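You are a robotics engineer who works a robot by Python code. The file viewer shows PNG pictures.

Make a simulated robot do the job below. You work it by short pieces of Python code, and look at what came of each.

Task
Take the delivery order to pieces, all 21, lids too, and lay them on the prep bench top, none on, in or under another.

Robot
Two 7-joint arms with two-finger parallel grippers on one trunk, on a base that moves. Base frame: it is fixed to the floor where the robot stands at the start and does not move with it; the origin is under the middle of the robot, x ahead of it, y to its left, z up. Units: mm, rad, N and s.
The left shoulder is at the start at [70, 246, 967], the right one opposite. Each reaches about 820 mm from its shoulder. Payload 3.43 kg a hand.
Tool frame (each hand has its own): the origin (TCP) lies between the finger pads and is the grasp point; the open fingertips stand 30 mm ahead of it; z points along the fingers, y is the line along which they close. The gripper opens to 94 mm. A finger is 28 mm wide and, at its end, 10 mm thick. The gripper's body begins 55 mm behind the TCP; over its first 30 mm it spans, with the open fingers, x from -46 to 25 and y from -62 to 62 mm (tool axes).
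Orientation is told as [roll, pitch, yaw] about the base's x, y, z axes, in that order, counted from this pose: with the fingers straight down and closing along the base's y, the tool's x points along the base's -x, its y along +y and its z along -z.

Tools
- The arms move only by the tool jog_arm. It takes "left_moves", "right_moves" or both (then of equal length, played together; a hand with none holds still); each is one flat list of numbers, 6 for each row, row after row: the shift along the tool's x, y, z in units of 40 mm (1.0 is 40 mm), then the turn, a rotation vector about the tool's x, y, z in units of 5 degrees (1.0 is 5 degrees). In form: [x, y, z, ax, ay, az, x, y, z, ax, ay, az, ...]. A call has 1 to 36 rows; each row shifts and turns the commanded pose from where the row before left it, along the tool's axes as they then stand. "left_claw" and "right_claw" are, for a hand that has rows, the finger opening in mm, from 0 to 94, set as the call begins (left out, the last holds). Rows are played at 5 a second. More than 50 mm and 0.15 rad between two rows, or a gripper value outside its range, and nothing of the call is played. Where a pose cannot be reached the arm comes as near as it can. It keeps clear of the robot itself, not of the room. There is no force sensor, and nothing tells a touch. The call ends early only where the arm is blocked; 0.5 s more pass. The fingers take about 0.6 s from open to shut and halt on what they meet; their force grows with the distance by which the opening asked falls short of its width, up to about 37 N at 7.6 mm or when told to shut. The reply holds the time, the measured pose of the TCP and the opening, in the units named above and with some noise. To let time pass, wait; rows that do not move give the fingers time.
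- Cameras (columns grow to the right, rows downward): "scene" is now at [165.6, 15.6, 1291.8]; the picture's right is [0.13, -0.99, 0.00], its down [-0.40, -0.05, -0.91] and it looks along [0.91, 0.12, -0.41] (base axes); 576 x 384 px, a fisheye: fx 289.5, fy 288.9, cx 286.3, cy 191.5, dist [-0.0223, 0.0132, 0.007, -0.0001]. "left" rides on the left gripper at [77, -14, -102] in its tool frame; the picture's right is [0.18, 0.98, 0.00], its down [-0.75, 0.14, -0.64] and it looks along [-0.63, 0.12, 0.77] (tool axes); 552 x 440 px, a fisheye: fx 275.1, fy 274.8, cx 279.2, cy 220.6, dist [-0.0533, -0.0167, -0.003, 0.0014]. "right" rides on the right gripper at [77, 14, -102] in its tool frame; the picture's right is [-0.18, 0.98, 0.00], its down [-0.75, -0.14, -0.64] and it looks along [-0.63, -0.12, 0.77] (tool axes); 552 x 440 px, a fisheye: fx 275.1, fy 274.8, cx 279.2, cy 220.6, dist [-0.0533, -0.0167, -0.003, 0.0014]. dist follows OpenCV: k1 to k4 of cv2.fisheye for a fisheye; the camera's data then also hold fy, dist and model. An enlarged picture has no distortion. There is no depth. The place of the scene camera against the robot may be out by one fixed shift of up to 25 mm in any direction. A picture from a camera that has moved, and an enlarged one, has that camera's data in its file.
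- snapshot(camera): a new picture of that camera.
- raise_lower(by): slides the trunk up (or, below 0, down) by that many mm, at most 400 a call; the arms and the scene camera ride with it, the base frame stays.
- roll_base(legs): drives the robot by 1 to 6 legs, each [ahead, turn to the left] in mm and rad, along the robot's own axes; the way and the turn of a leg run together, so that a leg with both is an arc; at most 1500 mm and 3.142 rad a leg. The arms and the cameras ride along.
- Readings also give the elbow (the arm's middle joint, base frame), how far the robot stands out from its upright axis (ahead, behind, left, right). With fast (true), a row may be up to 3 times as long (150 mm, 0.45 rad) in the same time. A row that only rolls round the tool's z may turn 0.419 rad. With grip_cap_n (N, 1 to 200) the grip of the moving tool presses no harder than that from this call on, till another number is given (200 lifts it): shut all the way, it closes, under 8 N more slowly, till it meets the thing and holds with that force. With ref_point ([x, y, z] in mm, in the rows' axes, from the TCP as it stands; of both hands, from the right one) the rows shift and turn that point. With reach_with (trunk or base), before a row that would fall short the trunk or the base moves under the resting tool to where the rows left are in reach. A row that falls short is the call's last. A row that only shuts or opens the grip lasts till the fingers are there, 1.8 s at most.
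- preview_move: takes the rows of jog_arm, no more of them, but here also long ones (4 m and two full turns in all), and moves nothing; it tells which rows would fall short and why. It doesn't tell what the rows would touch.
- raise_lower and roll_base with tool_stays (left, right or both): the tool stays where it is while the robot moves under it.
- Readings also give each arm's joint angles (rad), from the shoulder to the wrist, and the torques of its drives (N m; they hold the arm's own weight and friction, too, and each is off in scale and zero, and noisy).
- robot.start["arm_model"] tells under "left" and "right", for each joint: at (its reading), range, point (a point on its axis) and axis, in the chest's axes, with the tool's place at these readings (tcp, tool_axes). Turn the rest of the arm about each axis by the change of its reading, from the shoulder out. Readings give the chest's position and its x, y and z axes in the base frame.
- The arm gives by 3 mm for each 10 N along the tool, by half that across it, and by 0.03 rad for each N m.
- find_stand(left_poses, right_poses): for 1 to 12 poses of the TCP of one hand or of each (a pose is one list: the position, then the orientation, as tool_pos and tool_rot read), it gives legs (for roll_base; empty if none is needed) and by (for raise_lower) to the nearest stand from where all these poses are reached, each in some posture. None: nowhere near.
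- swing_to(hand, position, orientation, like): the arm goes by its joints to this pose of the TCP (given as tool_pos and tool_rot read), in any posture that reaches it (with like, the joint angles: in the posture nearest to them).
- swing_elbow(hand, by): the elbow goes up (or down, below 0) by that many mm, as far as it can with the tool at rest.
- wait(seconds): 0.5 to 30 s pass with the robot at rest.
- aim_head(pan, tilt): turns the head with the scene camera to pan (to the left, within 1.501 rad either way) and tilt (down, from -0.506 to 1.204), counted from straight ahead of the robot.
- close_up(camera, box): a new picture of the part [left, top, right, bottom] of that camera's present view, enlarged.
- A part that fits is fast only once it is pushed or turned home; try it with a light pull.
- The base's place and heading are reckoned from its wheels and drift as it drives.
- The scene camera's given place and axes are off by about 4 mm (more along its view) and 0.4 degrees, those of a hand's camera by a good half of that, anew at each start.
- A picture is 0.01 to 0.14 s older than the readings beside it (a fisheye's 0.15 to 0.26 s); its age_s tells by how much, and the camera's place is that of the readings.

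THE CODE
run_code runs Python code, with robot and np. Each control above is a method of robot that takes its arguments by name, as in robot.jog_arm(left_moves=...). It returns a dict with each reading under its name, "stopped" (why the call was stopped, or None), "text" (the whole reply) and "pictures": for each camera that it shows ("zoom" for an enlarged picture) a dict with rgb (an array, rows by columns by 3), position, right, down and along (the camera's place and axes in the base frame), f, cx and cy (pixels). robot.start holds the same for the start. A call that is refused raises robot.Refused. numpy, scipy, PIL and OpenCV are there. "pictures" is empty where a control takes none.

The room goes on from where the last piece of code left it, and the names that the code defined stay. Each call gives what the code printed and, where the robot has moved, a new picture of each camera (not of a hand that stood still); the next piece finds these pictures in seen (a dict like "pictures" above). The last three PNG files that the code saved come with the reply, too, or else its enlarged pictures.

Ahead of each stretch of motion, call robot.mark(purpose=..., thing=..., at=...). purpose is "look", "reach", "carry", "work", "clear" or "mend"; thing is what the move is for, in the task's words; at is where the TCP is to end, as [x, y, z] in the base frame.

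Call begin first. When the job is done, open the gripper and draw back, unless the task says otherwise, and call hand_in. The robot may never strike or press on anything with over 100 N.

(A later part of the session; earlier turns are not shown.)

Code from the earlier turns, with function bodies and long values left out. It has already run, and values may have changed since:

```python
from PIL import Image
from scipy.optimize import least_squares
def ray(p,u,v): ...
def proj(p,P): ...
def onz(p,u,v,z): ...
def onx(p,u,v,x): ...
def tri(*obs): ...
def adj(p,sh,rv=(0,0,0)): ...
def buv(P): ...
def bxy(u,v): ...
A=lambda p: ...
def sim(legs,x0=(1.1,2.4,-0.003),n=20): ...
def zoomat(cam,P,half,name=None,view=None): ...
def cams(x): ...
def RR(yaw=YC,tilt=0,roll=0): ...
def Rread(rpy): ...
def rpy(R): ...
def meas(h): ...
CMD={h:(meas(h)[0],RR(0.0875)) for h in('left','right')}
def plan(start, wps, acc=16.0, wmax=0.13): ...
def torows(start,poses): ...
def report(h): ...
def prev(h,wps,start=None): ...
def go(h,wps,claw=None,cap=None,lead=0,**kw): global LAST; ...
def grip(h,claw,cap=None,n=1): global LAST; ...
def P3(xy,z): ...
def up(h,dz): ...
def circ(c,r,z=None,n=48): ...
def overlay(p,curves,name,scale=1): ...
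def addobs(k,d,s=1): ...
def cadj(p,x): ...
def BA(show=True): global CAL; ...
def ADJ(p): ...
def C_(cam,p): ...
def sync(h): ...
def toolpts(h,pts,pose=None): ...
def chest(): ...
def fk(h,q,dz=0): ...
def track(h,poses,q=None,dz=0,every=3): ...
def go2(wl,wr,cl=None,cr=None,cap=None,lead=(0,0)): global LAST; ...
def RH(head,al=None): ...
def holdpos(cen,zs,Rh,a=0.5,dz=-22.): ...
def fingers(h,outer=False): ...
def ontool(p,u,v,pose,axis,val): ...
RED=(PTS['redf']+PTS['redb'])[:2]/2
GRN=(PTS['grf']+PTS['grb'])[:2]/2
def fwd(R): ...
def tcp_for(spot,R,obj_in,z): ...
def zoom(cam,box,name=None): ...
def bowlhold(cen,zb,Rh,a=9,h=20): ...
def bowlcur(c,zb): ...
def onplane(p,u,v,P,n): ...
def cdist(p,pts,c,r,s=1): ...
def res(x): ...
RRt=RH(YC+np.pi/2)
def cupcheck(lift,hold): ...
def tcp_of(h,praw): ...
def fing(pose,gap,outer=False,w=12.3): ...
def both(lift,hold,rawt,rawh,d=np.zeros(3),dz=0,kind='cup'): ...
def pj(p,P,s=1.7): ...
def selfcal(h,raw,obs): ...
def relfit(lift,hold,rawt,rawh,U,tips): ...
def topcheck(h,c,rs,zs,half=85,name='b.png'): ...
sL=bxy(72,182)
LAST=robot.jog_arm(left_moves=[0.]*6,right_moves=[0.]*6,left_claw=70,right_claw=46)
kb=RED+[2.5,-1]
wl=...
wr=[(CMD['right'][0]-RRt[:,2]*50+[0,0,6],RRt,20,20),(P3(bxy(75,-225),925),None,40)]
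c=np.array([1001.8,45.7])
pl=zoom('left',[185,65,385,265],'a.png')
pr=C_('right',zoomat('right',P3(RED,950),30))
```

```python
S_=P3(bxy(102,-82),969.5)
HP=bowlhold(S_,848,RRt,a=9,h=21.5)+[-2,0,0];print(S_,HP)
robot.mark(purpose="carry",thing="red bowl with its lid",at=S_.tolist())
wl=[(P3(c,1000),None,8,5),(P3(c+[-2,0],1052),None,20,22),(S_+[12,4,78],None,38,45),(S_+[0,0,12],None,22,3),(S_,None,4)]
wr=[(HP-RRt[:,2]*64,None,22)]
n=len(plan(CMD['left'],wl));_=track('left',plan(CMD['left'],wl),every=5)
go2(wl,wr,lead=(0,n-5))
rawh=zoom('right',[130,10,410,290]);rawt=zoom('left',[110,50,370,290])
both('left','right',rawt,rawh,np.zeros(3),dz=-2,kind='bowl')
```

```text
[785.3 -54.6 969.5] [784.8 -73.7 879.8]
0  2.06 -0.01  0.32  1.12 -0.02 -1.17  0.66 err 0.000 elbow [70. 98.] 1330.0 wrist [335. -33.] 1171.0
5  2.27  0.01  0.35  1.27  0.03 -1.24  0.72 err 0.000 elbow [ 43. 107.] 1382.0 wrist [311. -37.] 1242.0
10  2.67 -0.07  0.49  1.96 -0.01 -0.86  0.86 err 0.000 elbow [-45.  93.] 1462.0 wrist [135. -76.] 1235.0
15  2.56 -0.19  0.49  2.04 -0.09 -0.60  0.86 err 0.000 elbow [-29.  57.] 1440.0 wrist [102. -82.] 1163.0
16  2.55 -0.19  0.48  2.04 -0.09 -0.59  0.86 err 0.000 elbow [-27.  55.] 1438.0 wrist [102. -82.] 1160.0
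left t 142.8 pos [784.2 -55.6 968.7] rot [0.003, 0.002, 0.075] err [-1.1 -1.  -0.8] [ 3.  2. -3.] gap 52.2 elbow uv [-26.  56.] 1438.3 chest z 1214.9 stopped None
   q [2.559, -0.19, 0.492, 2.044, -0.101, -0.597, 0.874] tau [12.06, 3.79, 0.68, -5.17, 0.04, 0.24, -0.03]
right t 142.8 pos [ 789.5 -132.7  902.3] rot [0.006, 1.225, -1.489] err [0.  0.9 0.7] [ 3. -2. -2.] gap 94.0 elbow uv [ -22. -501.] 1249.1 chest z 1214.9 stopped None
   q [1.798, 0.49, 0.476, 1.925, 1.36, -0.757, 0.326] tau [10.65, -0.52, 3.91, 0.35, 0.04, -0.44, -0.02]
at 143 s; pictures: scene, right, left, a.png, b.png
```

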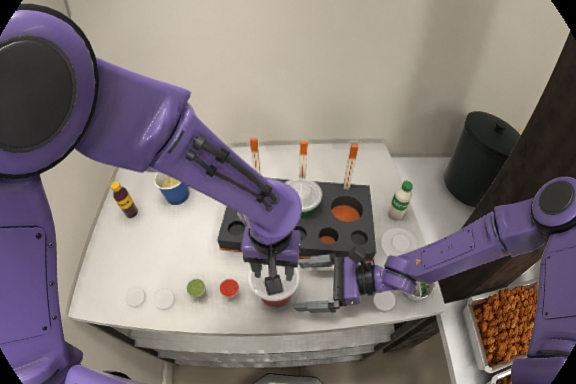

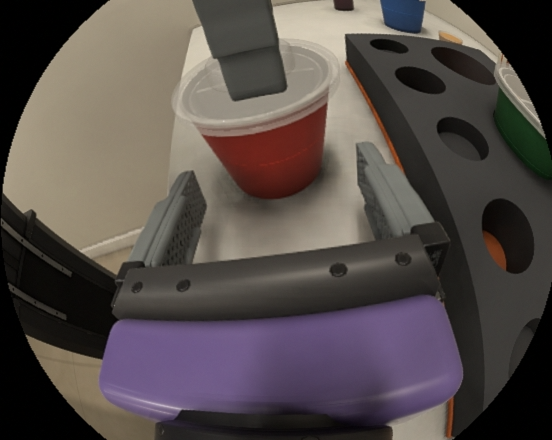

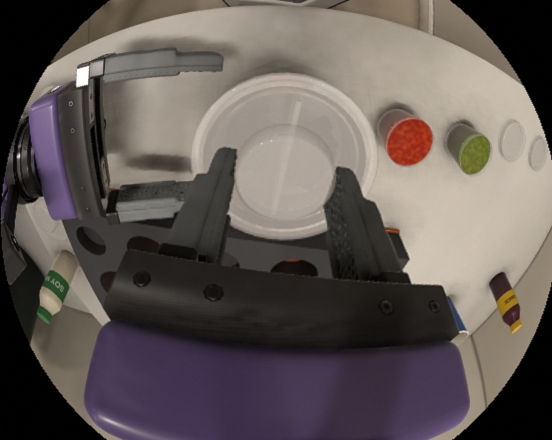

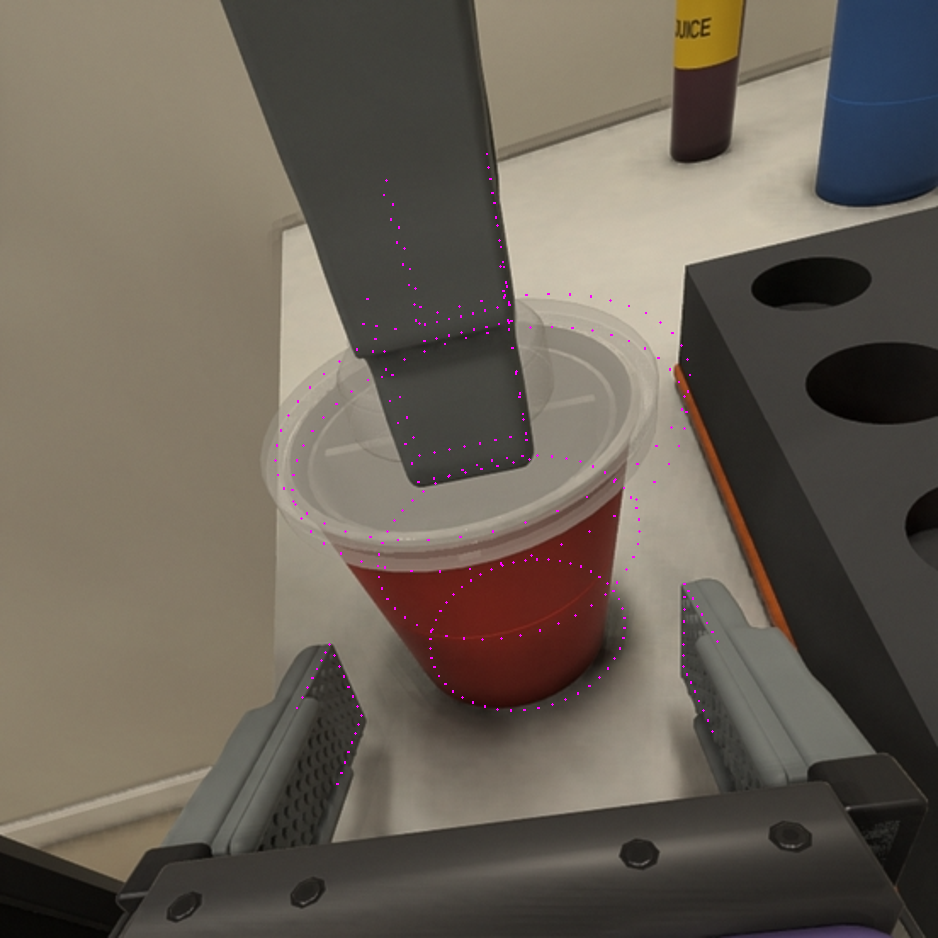

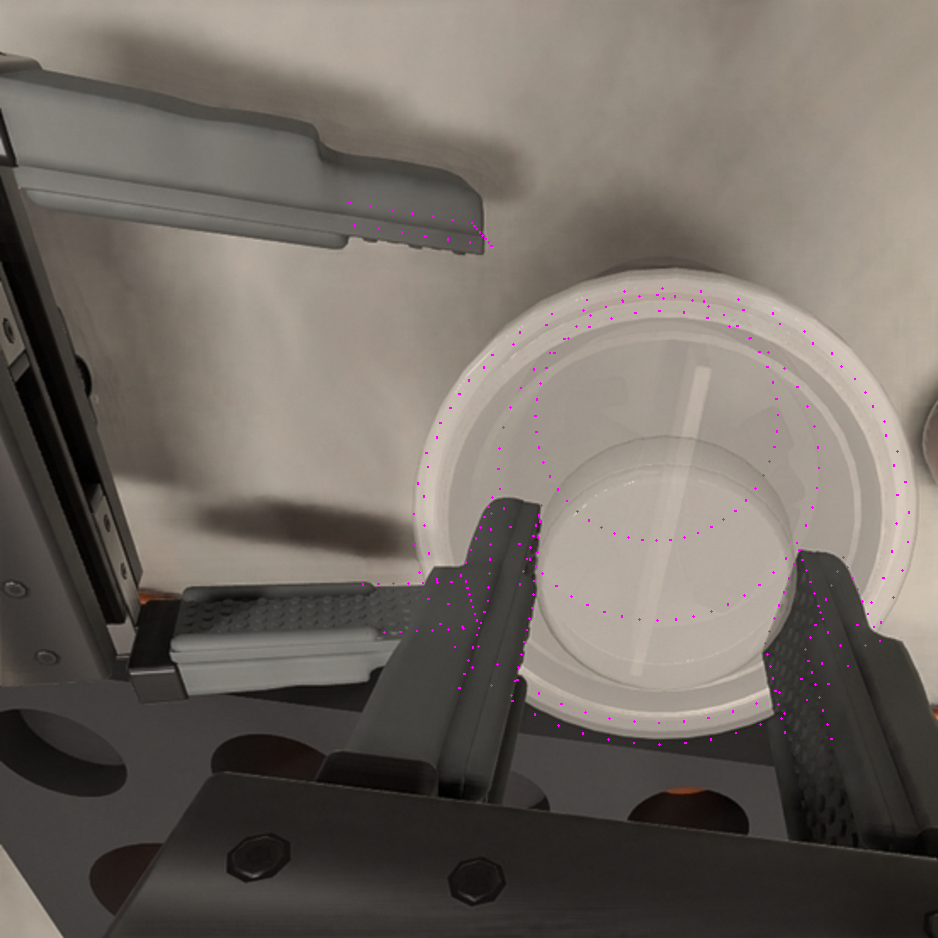

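```python
PL=tcp_of('left',rawt);PH=tcp_of('right',rawh)
cb=PL[0][:2]+[-6.3,0.5]
T=CMD['right'][0]+bowlhold(cb,848,RRt,a=9,h=22)-PH[0];print(PL[0],PH[0],T,HP)
robot.mark(purpose="reach",thing="red bowl",at=T.tolist())
go('right',[(T-RRt[:,2]*46,None,12,8),(T,None,15)])
ph=zoom('right',[130,10,410,290],'a.png')
grip('right',0,cap=34)
assert 76<LAST['right_finger_gap']<88
robot.mark(purpose="work",thing="lid of the red bowl",at=up('left',28).tolist())
go('left',[(up('left',28),None,3.5)])
report('right')
ph=zoom('right',[130,10,410,290],'b.png');pt=zoom('left',[110,50,390,290],'c.png')
```

```text
[785.8 -56.7 969.8] [ 790.2 -133.2  902.3] [780.3 -75.7 879.6] [784.8 -73.7 879.8]
right t 144.2 pos [781.2 -75.3 878.5] rot [0.007, 1.225, -1.487] err [ 0.9  0.4 -1.1] [ 3. -2. -1.] gap 94.0 elbow uv [   3. -468.] 1213.2 chest z 1214.9 stopped None
   q [1.644, 0.38, 0.616, 1.827, 1.447, -0.656, 0.209] tau [10.66, -0.94, 4.41, 0.47, 0.0, -0.47, -0.02]
right t 145.1 pos [780.9 -75.5 878.5] rot [0.007, 1.225, -1.487] err [ 0.6  0.2 -1.1] [ 3. -2. -1.] gap 81.7 elbow uv [  -1. -471.] 1211.2 chest z 1214.9 stopped None
   q [1.642, 0.382, 0.618, 1.827, 1.449, -0.654, 0.206] tau [11.17, -0.88, 4.14, 0.5, -0.14, -0.49, 0.03]
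left t 147.2 pos [784.8 -56.8 996. ] rot [0.003, 0.002, 0.077] err [-0.5 -2.2 -1.5] [ 3.  2. -1.] gap 52.2 elbow uv [-40.  67.] 1450.7 chest z 1214.9 stopped None
   q [2.63, -0.147, 0.517, 2.058, -0.068, -0.679, 0.887] tau [12.27, 4.29, 0.04, -5.56, 0.19, 0.04, -0.04]
right t 147.2 pos [781.  -75.7 878.5] rot [0.013, 1.22, -1.482] err [ 0.7  0.  -1.1] [-1. -5. -1.] gap 81.7 elbow uv [  -2. -470.] 1209.2 chest z 1214.9 stopped None
   q [1.644, 0.382, 0.616, 1.829, 1.449, -0.653, 0.204] tau [10.47, -0.49, 4.38, 0.7, -0.04, -0.61, -0.02]
at 147 s; pictures: scene, right, left, a.png, b.png, c.png
```

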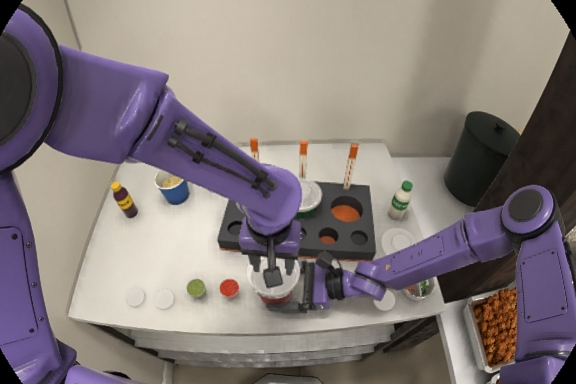

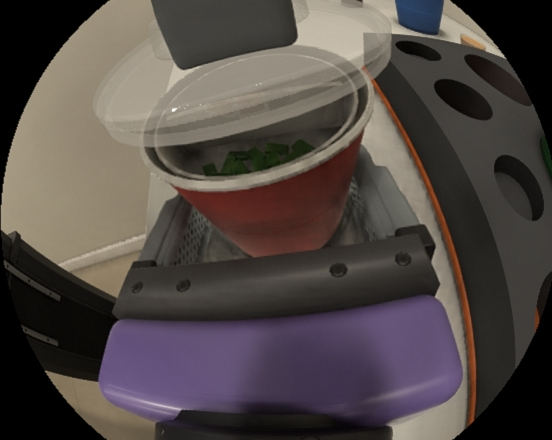

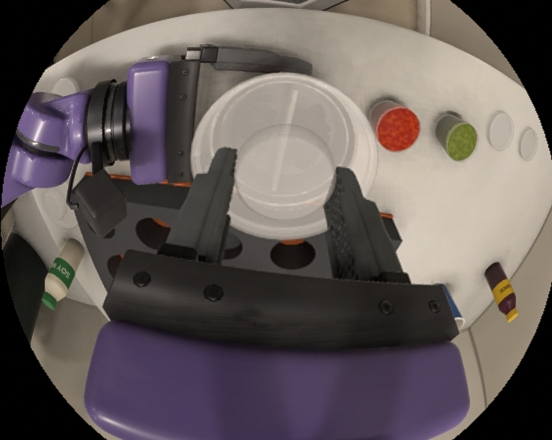

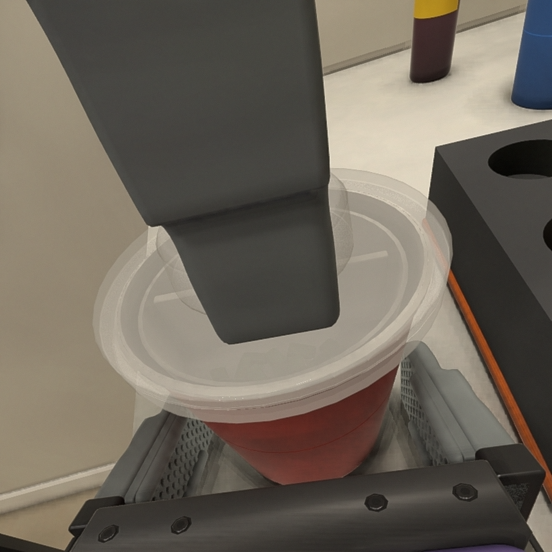

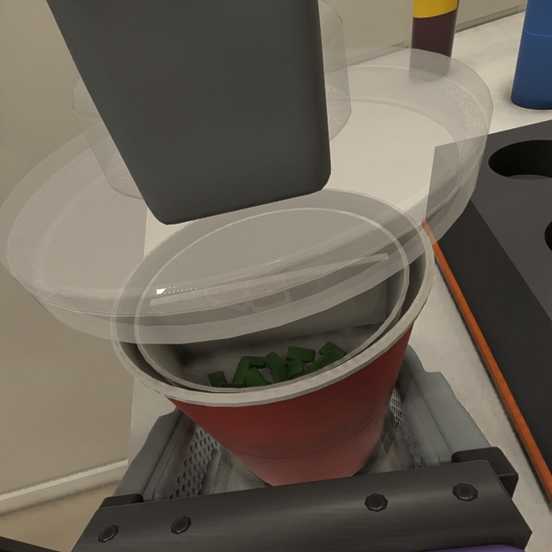

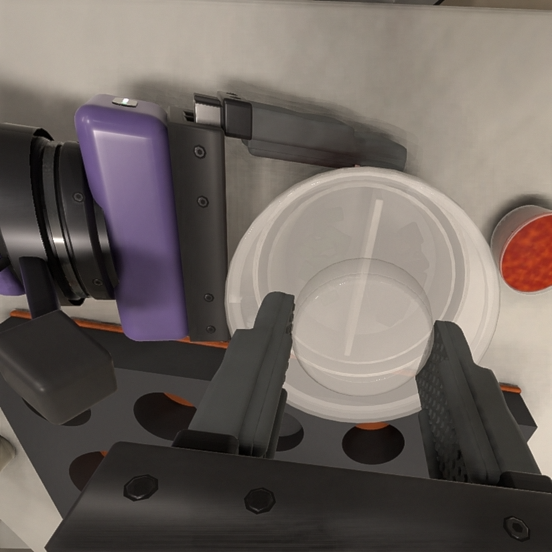

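```python
spot=bxy(282,248)
robot.mark(purpose="carry",thing="lid of the red bowl",at=[*spot,890])
w=[(up('left',3)+[5,140,0],None,40,90),(P3(spot+[-10,-12],960),None,40,35),(P3(spot,901),None,25,3),(P3(spot,890),None,5)]
go('left',w)
a0=zoom('left',[185,65,385,265])
robot.mark(purpose="clear",thing="lid of the red bowl",at=up('left',60).tolist())
grip('left',68)
a1=zoom('left',[185,65,385,265]);Image.fromarray(np.hstack([a0['rgb'],a1['rgb']])).save('a.png')
pr=C_('right',zoom('right',[130,30,400,270],'b.png'))
ps=ADJ(zoomat('scene',[780,-57,930],30,'c.png'))
```

```text
left t 150.6 pos [888.3 306.  890.6] rot [0.002, 0.001, 0.075] err [ 1.5 -1.4  0.6] [ 2.  1. -3.] gap 52.2 elbow uv [ 48. 264.] 1327.5 chest z 1216.8 stopped None
   q [2.136, 0.545, 0.065, 1.473, -0.349, -0.796, 0.204] tau [16.52, -5.45, 2.01, -5.55, 0.02, 0.24, -0.05]
left t 151.1 pos [887.7 306.5 889.5] rot [0.001, 0.001, 0.075] err [ 0.9 -0.9 -0.5] [ 1.  1. -3.] gap 68.4 elbow uv [ 52. 265.] 1323.2 chest z 1216.8 stopped None
   q [2.133, 0.546, 0.065, 1.47, -0.349, -0.796, 0.202] tau [16.04, -4.56, 2.5, -5.46, 0.12, 0.24, 0.0]
at 151 s; pictures: scene, left, a.png, b.png, c.png
```

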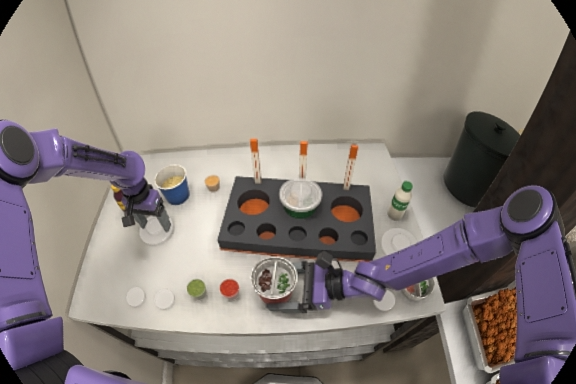

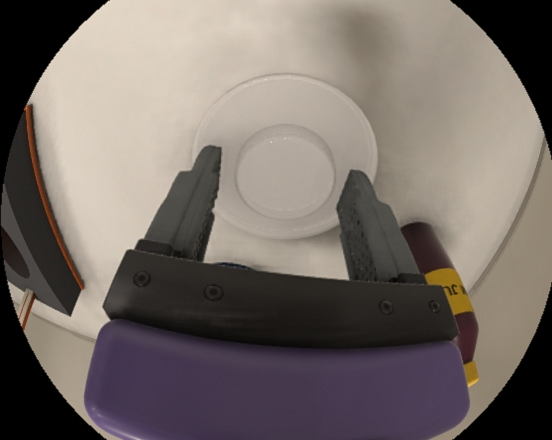

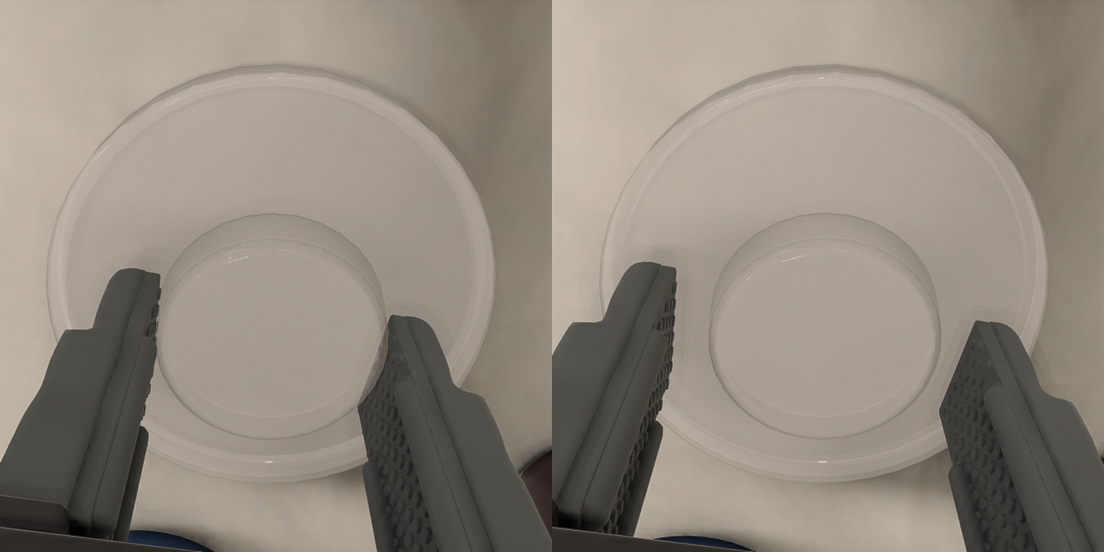

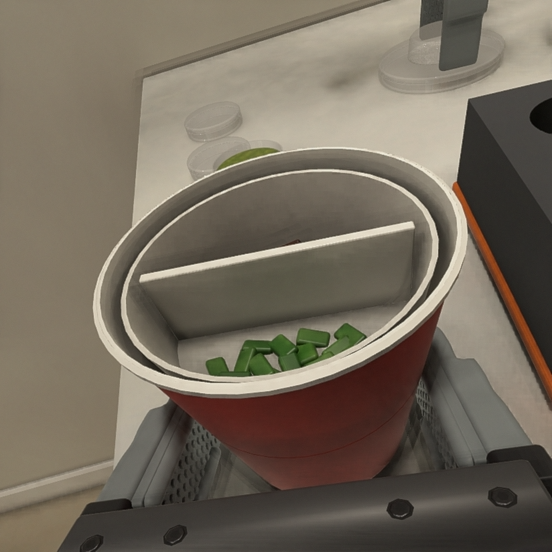

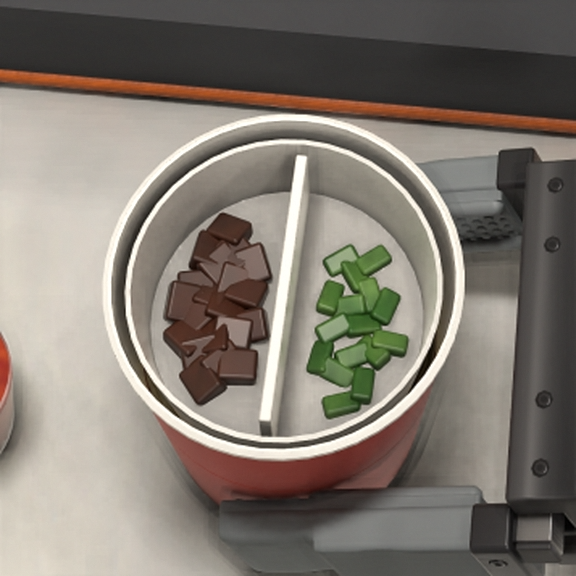

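```python
A_,e1=tri((pr,412,224),(ps,302,157));B_,e2=tri((pr,141,277),(ps,265,421));print(A_,e1,B_,e2)
mid=(A_+B_)/2;yw=np.arctan2(*(A_-B_)[1::-1]);print(mid,round(yw,3))
robot.mark(purpose="reach",thing="topping tray of the red bowl",at=[mid[0],mid[1],949])
go('left',[(up('left',105)+[-8,-5,0],None,35,65),(P3(mid[:2]+[25,100],1002),RR(yw),42,60),(P3(mid,985),None,25)])
def divcheck(h):
    raw=zoom(h,[185,55,385,255]);PO=tcp_of(h,raw)
    overlay(C_(h,raw),[A_,B_,circ(mid,48.5,mid[2]+1.5)]+fing(PO,LAST[h+'_finger_gap']),'a.png',1.7);print('tcp by camera',PO[0],'cmd',CMD[h][0]);return raw,PO
raw,PO=divcheck('left')
```

```text
[815.5 -51.4 927.9] [0.5, 0.5] [741.  -57.6 928.5] [0.3, 0.3]
[778.2 -54.5 928.2] 0.083
left t 154.4 pos [777.1 -58.2 984. ] rot [0.003, 0.002, 0.077] err [-1.1 -3.7 -1. ] [ 3.  2. -6.] gap 68.4 elbow uv [-33.  64.] 1445.9 chest z 1217.4 stopped None
   q [2.602, -0.164, 0.518, 2.077, -0.108, -0.623, 0.906] tau [11.53, 3.63, 0.48, -5.2, 0.06, 0.21, -0.03]
tcp by camera [777.2 -56.5 983.9] cmd [778.2 -54.5 985. ]
at 154 s; pictures: scene, left, a.png
```

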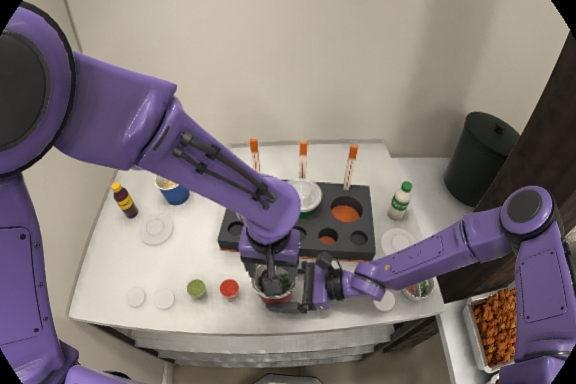

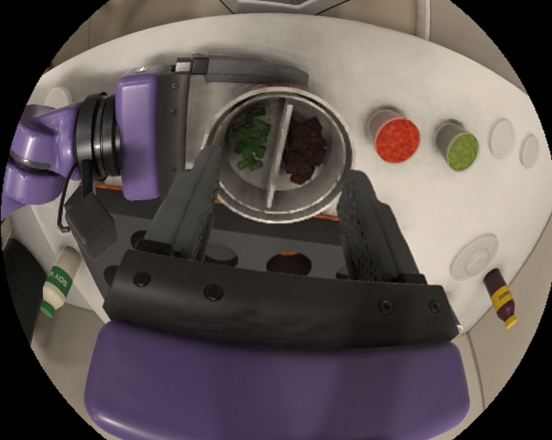

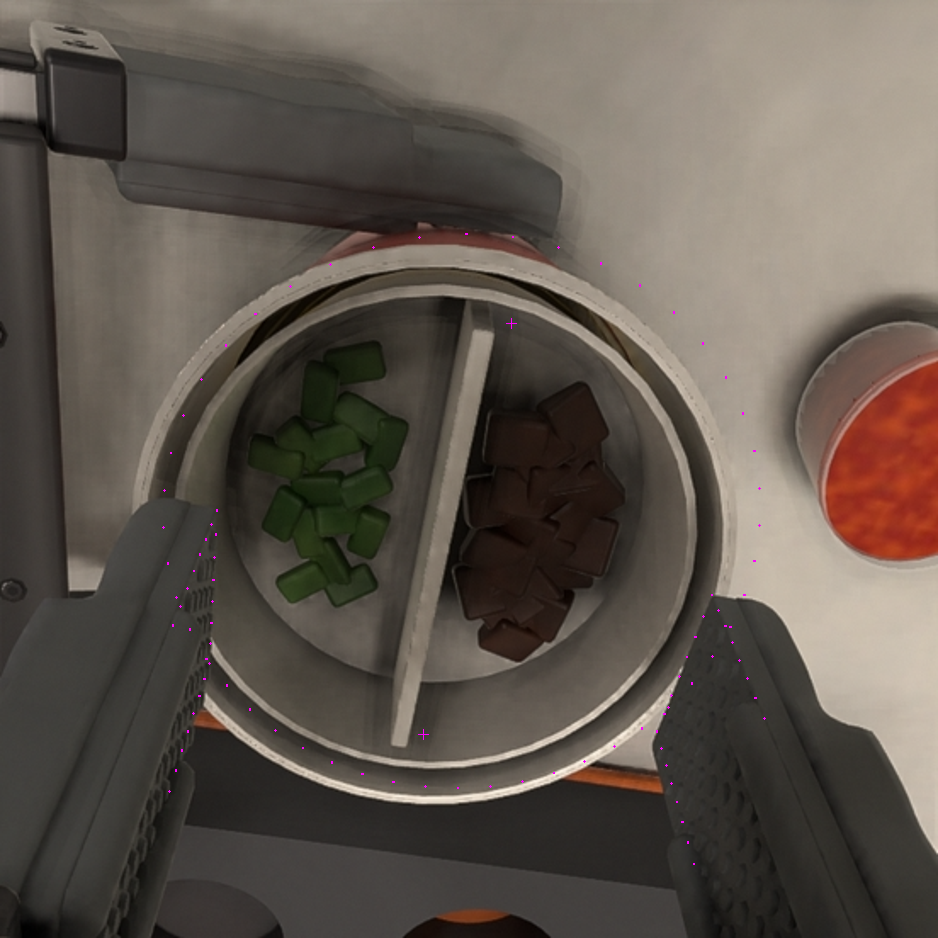

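```python
def px(u,v,s=1.7): return (u+.5)/s-.5,(v+.5)/s-.5
cam=C_('left',raw);a=onz(cam,*px(482,332),929);b=onz(cam,*px(399,744),929);m=(a+b)/2;print(m,np.arctan2(*(b-a)[1::-1]).round(3),np.linalg.norm(a-b))
c=CMD['left'][0][:2]+(m-PO[0])[:2];print(c)
go('left',[(P3(c,949.5),None,7)],claw=20,lead=1)
grip('left',0,cap=25)
assert 0.8<LAST['left_finger_gap']<5
ZT=LAST['left_tool_pos'][2]
ph=zoom('right',[130,30,400,270],'a.png')
spot=bxy(290,125)
robot.mark(purpose="carry",thing="topping tray of the red bowl",at=[*spot,904])
go('left',[(up('left',15),None,4,4),(up('left',46),None,10)])
report('right')
ph=zoom('right',[110,0,430,300],'b.png');pt=zoom('left',[185,55,385,255],'c.png')
```

```text
[780.5 -58.4 929. ] 0.077 75.2083238748459
[781.6 -56.4]
left t 157.5 pos [782.  -58.1 947.4] rot [0.003, 0.004, 0.077] err [ 0.4 -1.7 -2.1] [ 3.  4. -6.] gap 20.6 elbow uv [-18.  43.] 1426.9 chest z 1217.4 stopped None
   q [2.501, -0.223, 0.48, 2.037, -0.136, -0.534, 0.883] tau [12.22, 2.96, 0.28, -4.67, 0.0, 0.17, -0.09]
left t 159.0 pos [781.8 -58.  947.7] rot [0.003, 0.004, 0.077] err [ 0.2 -1.6 -1.8] [ 3.  4. -6.] gap 2.2 elbow uv [-19.  44.] 1427.2 chest z 1217.4 stopped None
   q [2.505, -0.225, 0.48, 2.039, -0.136, -0.532, 0.885] tau [11.24, 4.37, 1.28, -4.38, 0.21, 0.03, -0.03]
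left t 160.9 pos [780.1 -57.3 994.5] rot [0.003, 0.004, 0.077] err [-1.5 -0.9 -1. ] [ 3.  4. -6.] gap 2.2 elbow uv [-40.  68.] 1451.5 chest z 1217.4 stopped None
   q [2.623, -0.152, 0.524, 2.065, -0.082, -0.665, 0.902] tau [12.29, 3.85, 0.8, -5.03, 0.25, 0.05, 0.13]
right t 160.9 pos [781.  -75.6 878.4] rot [0.01, 1.226, -1.483] err [ 0.7  0.1 -1.2] [ 5. -3.  0.] gap 81.6 elbow uv [   2. -469.] 1211.6 chest z 1217.4 stopped None
   q [1.637, 0.38, 0.616, 1.824, 1.449, -0.656, 0.204] tau [10.99, -0.09, 4.3, 0.59, -0.09, -0.54, 0.03]
at 161 s; pictures: scene, left, a.png, b.png, c.png
```

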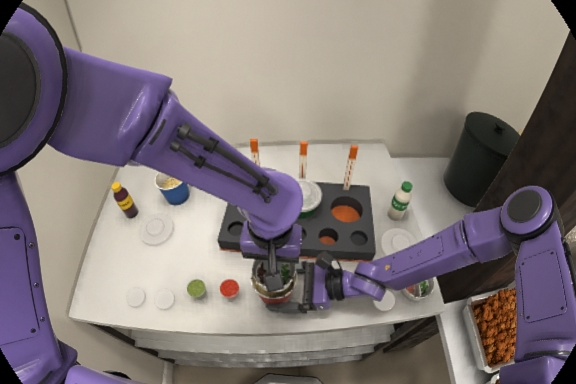

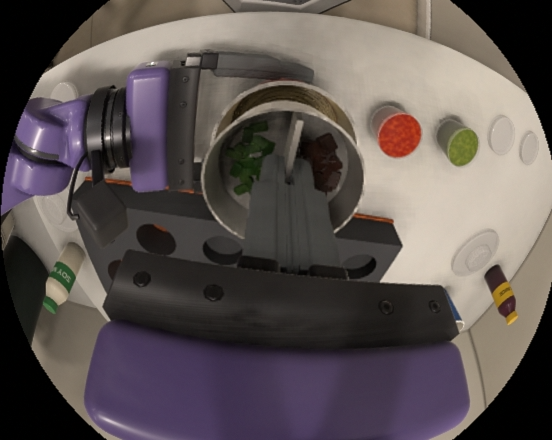

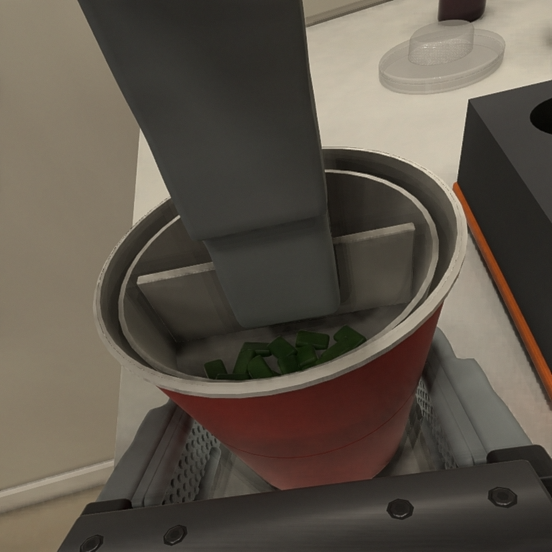

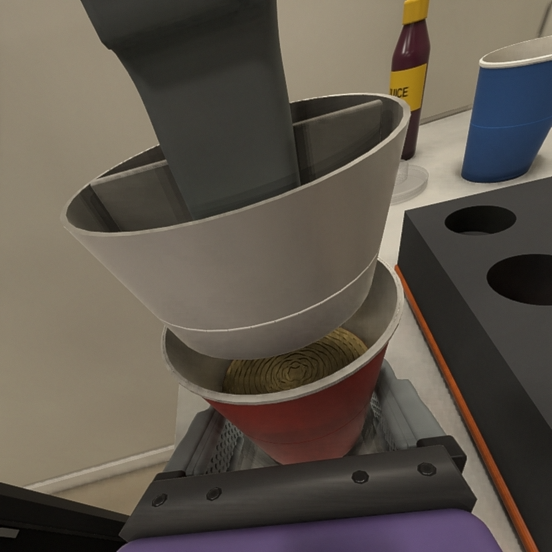

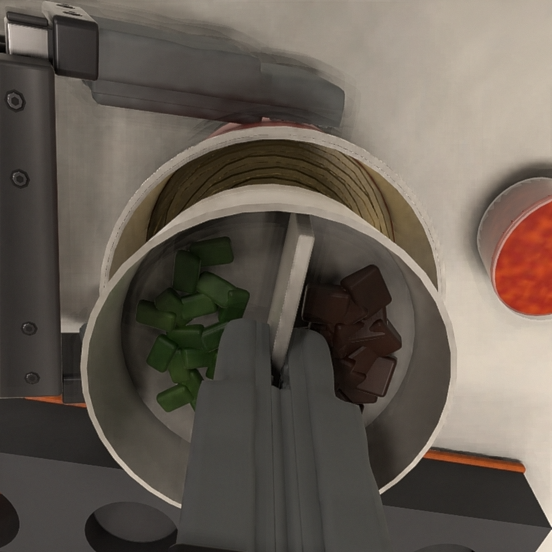

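```python
SG=P3(bxy(90,-200),969.5)
HPG=bowlhold(SG,848,RRt,a=9,h=22)+[-3,0,0]
wl=[(up('left',4)+[15,110,0],None,38,80),(P3(spot+[-12,-5],968),RR(),38,35),(P3(spot,917),None,25,3),(P3(spot,905.5),None,5)]
wr=[(CMD['right'][0]-RRt[:,2]*70+[0,0,4],None,20,25),(HPG-RRt[:,2]*64+[0,0,10],None,30)]
_=track('right',plan(CMD['right'],wr),every=4)
go2(wl,wr,cr=94,lead=(0,3))
a0=zoom('left',[185,55,385,255])
robot.mark(purpose="clear",thing="topping tray of the red bowl",at=up('left',60).tolist())
grip('left',20)
a1=zoom('left',[185,55,385,255]);Image.fromarray(np.hstack([a0['rgb'],a1['rgb']])).save('a.png')
```

```text
0  1.66  0.40  0.60  1.85  1.44 -0.66  0.22 err 0.001 elbow [  -2. -475.] 1218.0 wrist [  65. -287.] 949.0
4  1.85  0.56  0.41  1.96  1.29 -0.80  0.38 err 0.000 elbow [ -33. -518.] 1262.0 wrist [  55. -369.] 974.0
8  1.97  0.67  0.20  1.92  1.15 -1.01  0.55 err 0.001 elbow [ -62. -545.] 1281.0 wrist [  49. -454.] 977.0
left t 163.9 pos [922.1 187.2 904.3] rot [0.003, 0.004, 0.077] err [-0.  -2.1 -1.2] [ 3.  4. -1.] gap 2.2 elbow uv [ 70. 187.] 1336.2 chest z 1215.2 stopped None
   q [2.124, 0.284, 0.159, 1.499, -0.26, -0.794, 0.408] tau [17.98, -3.28, 1.91, -5.76, -0.03, 0.2, -0.07]
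right t 163.9 pos [ 804.3 -250.3  912.2] rot [-0.014, 1.223, -1.506] err [1.1 1.  0.1] [ 1.  5. -0.] gap 94.1 elbow uv [ -63. -540.] 1280.8 chest z 1215.2 stopped None
   q [1.974, 0.663, 0.197, 1.922, 1.154, -1.016, 0.56] tau [9.73, -4.06, 3.07, -0.67, 0.12, -0.43, 0.01]
left t 164.4 pos [922.4 187.1 904.3] rot [0.004, 0.004, 0.077] err [ 0.3 -2.2 -1.2] [ 4.  4. -1.] gap 20.3 elbow uv [ 69. 191.] 1336.4 chest z 1215.2 stopped None
   q [2.122, 0.284, 0.159, 1.497, -0.26, -0.794, 0.408] tau [17.48, -2.5, 1.84, -5.79, 0.09, 0.19, 0.03]
at 164 s; pictures: scene, right, left, a.png
```

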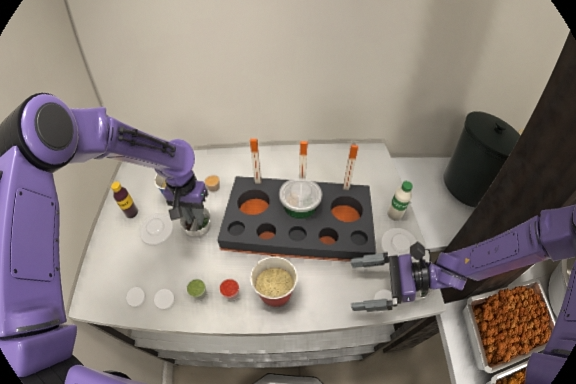

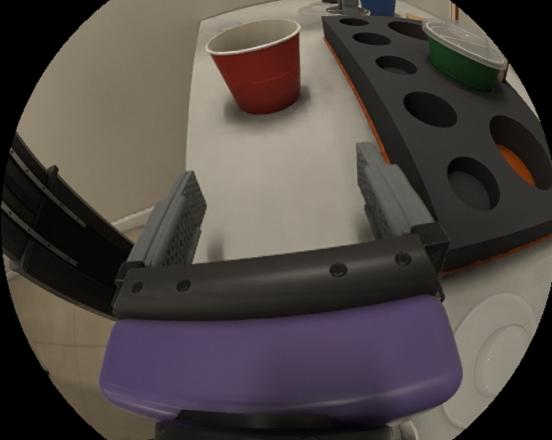

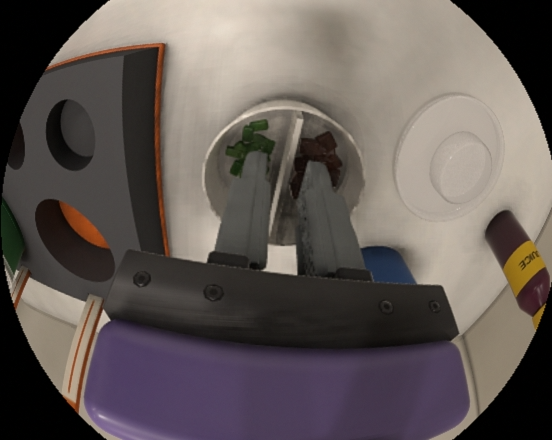

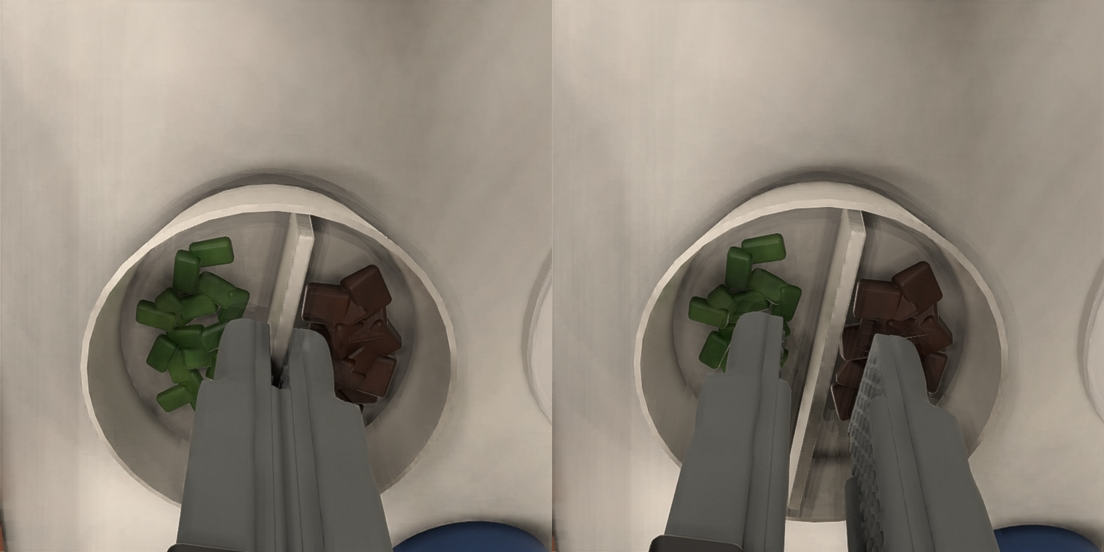

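```python
kb=GRN+[4.5,-1.5]
robot.mark(purpose="reach",thing="green bowl with its lid",at=[*kb,976])
w=[(up('left',115),None,30,55),(P3(kb+[-45,60],1028),RR(),45,50),(P3(kb,1005),None,25)]
_=track('left',plan(CMD['left'],w+[(P3(kb,975),None,20)]),every=4);_=prev('left',w+[(P3(kb,975),None,20),(P3(kb,1052),None,30)])
go('left',w)
raw=topcheck('left',kb,[53,53,26,26],[939.5,931,939.5,954],half=100)
```

```text
0  2.16  0.29  0.16  1.52 -0.25 -0.81  0.41 err 0.001 elbow [ 65. 193.] 1346.0 wrist [290. 125.] 1106.0
4  2.39  0.23  0.21  1.57 -0.13 -1.04  0.53 err 0.000 elbow [ 30. 179.] 1401.0 wrist [289.  81.] 1211.0
8  2.25 -0.08  0.38  1.30  0.02 -1.16  0.78 err 0.000 elbow [43. 81.] 1374.0 wrist [290. -80.] 1215.0
12  1.96 -0.25  0.39  0.86  0.08 -1.32  0.87 err 0.000 elbow [62. 29.] 1295.0 wrist [ 317. -154.] 1176.0
13  1.94 -0.26  0.38  0.85  0.07 -1.31  0.87 err 0.000 elbow [63. 28.] 1289.0 wrist [ 317. -154.] 1165.0
17 every row is in reach
left t 167.3 pos [1008.2  -78.3 1002.8] rot [0.005, 0.005, 0.076] err [-2.7 -1.8 -2.2] [ 5.  5. -2.] gap 20.3 elbow uv [61. 28.] 1304.5 chest z 1217.2 stopped None
   q [1.984, -0.253, 0.398, 0.852, 0.094, -1.367, 0.888] tau [20.56, 1.55, 0.68, -7.24, 0.0, 0.22, 0.01]
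tcp by camera [1009.2  -78.7 1002.7] cmd [1010.9  -76.5 1005. ]
at 167 s; pictures: scene, left, b.png
```

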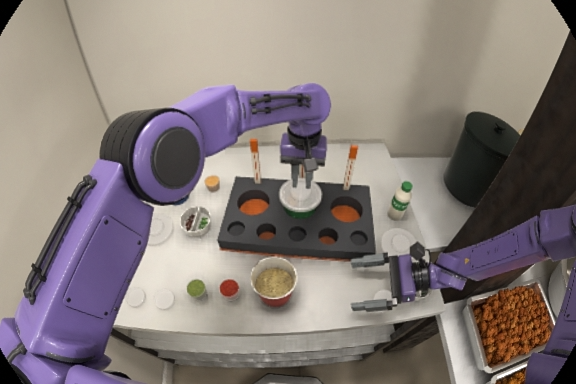

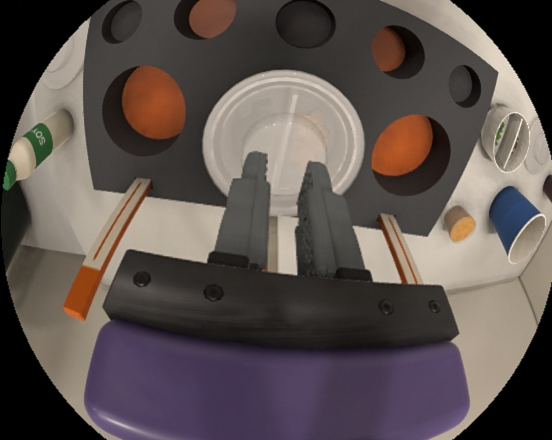

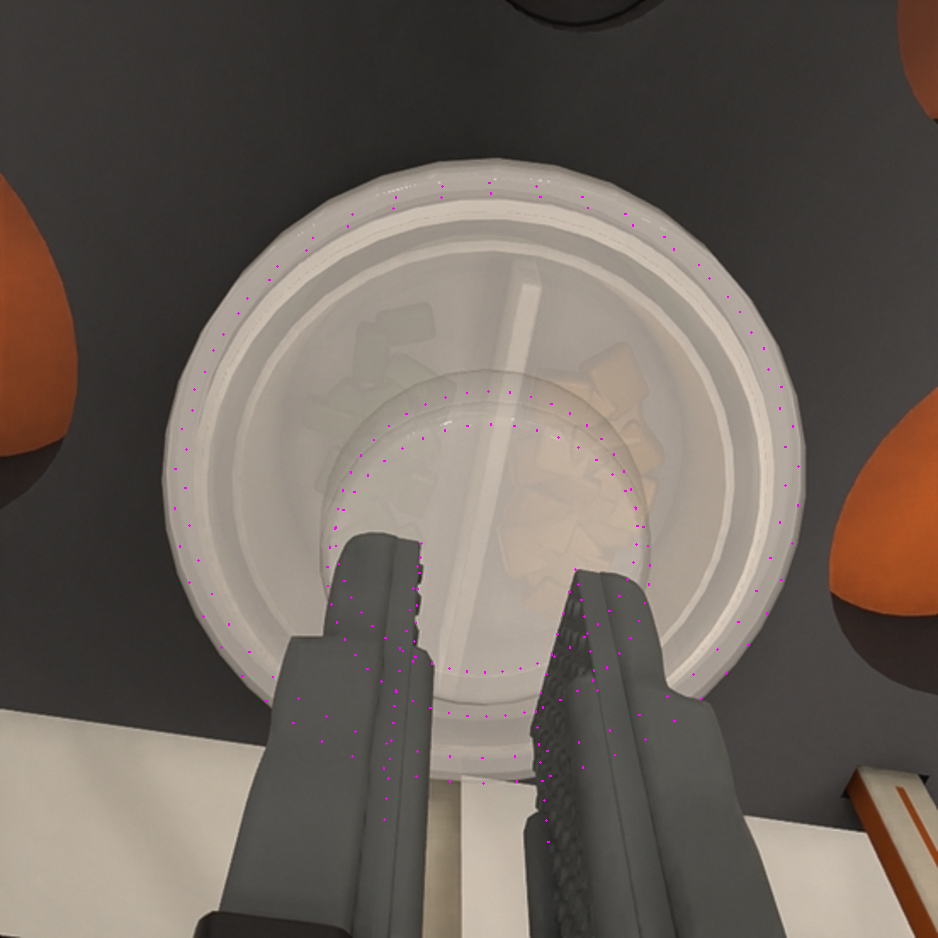

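```python
cam=C_('left',raw);PO=tcp_of('left',raw)
def res(x):
    return np.r_[cdist(cam,[(163,470),(805,470),(480,781),(240,680)],[x[0],x[1],x[2]-1],53,1.7),cdist(cam,[(490,159)],[x[0],x[1],x[2]-1],53,1.7),cdist(cam,[(320,560),(650,560),(485,705),(488,403)],[x[0],x[1],x[2]+14.5],26.2,1.7),cdist(cam,[(487,370)],[x[0],x[1],x[2]],26.5,1.7)]
f=least_squares(res,[1007,-77,944],jac='3-point',diff_step=1e-4);print(f.x,f.fun,f.x-PO[0])
```

```text
[1007.   -78.4  943.5] [2.  0.9 4.8 4.3 2.5 3.9 2.9 5.9 0.3 2.1] [ -2.2   0.3 -59.3]
at 167 s; pictures: none, as the robot has not moved
```

```python
c=CMD['left'][0][:2]+(f.x-PO[0])[:2]
go('left',[(P3(c,990),None,7,3),(P3(c,978.5),None,4)],claw=70,lead=2)
grip('left',0,cap=30)
assert 49<LAST['left_finger_gap']<55
pl=zoom('left',[185,65,385,265],'c.png')
ZG=LAST['left_tool_pos'][2];print(ZG)
```

```text
left t 169.5 pos [1008.2  -78.8  977.3] rot [0.003, 0.005, 0.076] err [-0.5 -2.5 -1.2] [ 3.  5. -2.] gap 70.2 elbow uv [62. 26.] 1290.8 chest z 1217.2 stopped None
   q [1.939, -0.264, 0.379, 0.85, 0.075, -1.312, 0.871] tau [19.48, 1.27, 1.08, -6.76, 0.05, 0.31, -0.02]
left t 170.7 pos [1007.7  -78.5  977.4] rot [0.003, 0.004, 0.076] err [-1.  -2.2 -1.1] [ 3.  4. -2.] gap 52.1 elbow uv [62. 26.] 1293.1 chest z 1217.1 stopped None
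   q [1.941, -0.262, 0.377, 0.853, 0.073, -1.309, 0.867] tau [19.56, 1.21, 1.33, -7.95, 0.1, 0.25, -0.02]
977.4
at 171 s; pictures: scene, left, c.png
```

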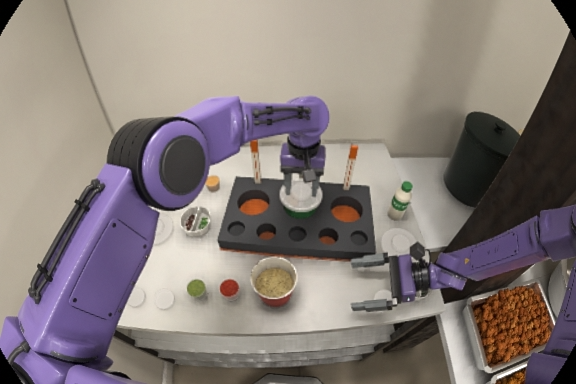

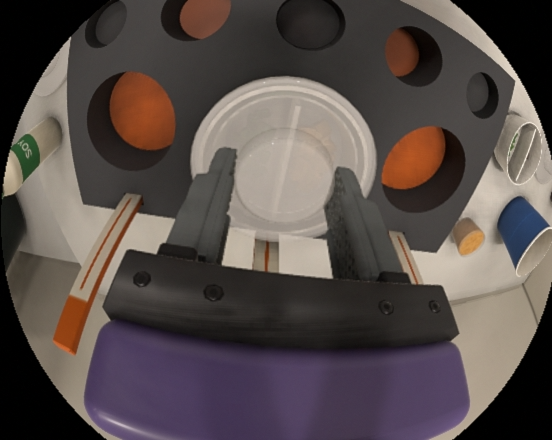

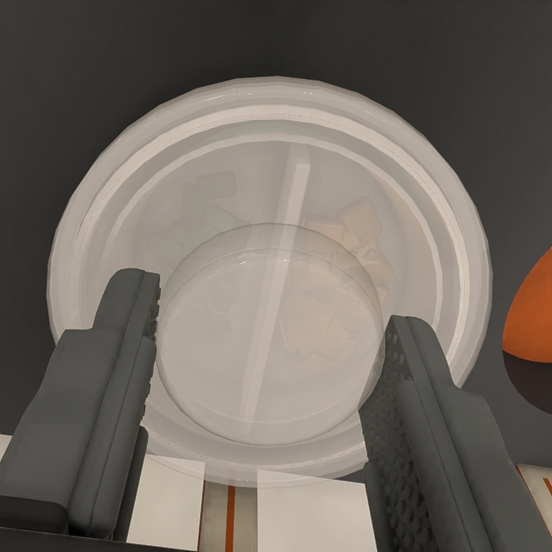

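```python
S_=SG+[1,1.5,1.5]
robot.mark(purpose="carry",thing="green bowl with its lid",at=S_.tolist())
w=[(P3(c,1003),None,8,5),(P3(c+[-2,0],1056),None,20,22),(S_+[14,3,80],None,38,45),(S_+[0,0,12],None,22,3),(S_,None,4)]
_=track('left',plan(CMD['left'],w),every=5);r=prev('left',w)
assert 'every row is in reach' in r['text']
go('left',w)
rawh=zoom('right',[130,10,410,290]);rawt=zoom('left',[110,50,370,290])
both('left','right',rawt,rawh,np.zeros(3),dz=-3,kind='bowl')
```

```text
0  1.96 -0.25  0.38  0.87  0.08 -1.31  0.87 err 0.000 elbow [60. 29.] 1298.0 wrist [ 315. -153.] 1176.0
5  2.22 -0.23  0.45  1.11  0.12 -1.32  0.93 err 0.000 elbow [33. 36.] 1364.0 wrist [ 277. -161.] 1245.0
10  2.59 -0.34  0.66  1.71  0.11 -0.93  1.06 err 0.000 elbow [-50.  13.] 1432.0 wrist [ 103. -198.] 1220.0
15  2.47 -0.40  0.64  1.73  0.00 -0.77  1.08 err 0.001 elbow [-32.  -5.] 1406.0 wrist [  91. -199.] 1161.0
16 every row is in reach
left t 174.3 pos [ 799.6 -172.   970.1] rot [0.005, 0.004, 0.075] err [-1.4 -1.3 -0.9] [ 5.  4. -3.] gap 52.0 elbow uv [ 2. 27.] 1393.7 chest z 1216.7 stopped None
   q [2.342, -0.258, 0.74, 1.726, -0.332, -0.855, 1.349] tau [13.65, 4.96, 3.04, -6.17, 0.09, 0.28, 0.01]
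at 174 s; pictures: scene, left, a.png, b.png
```

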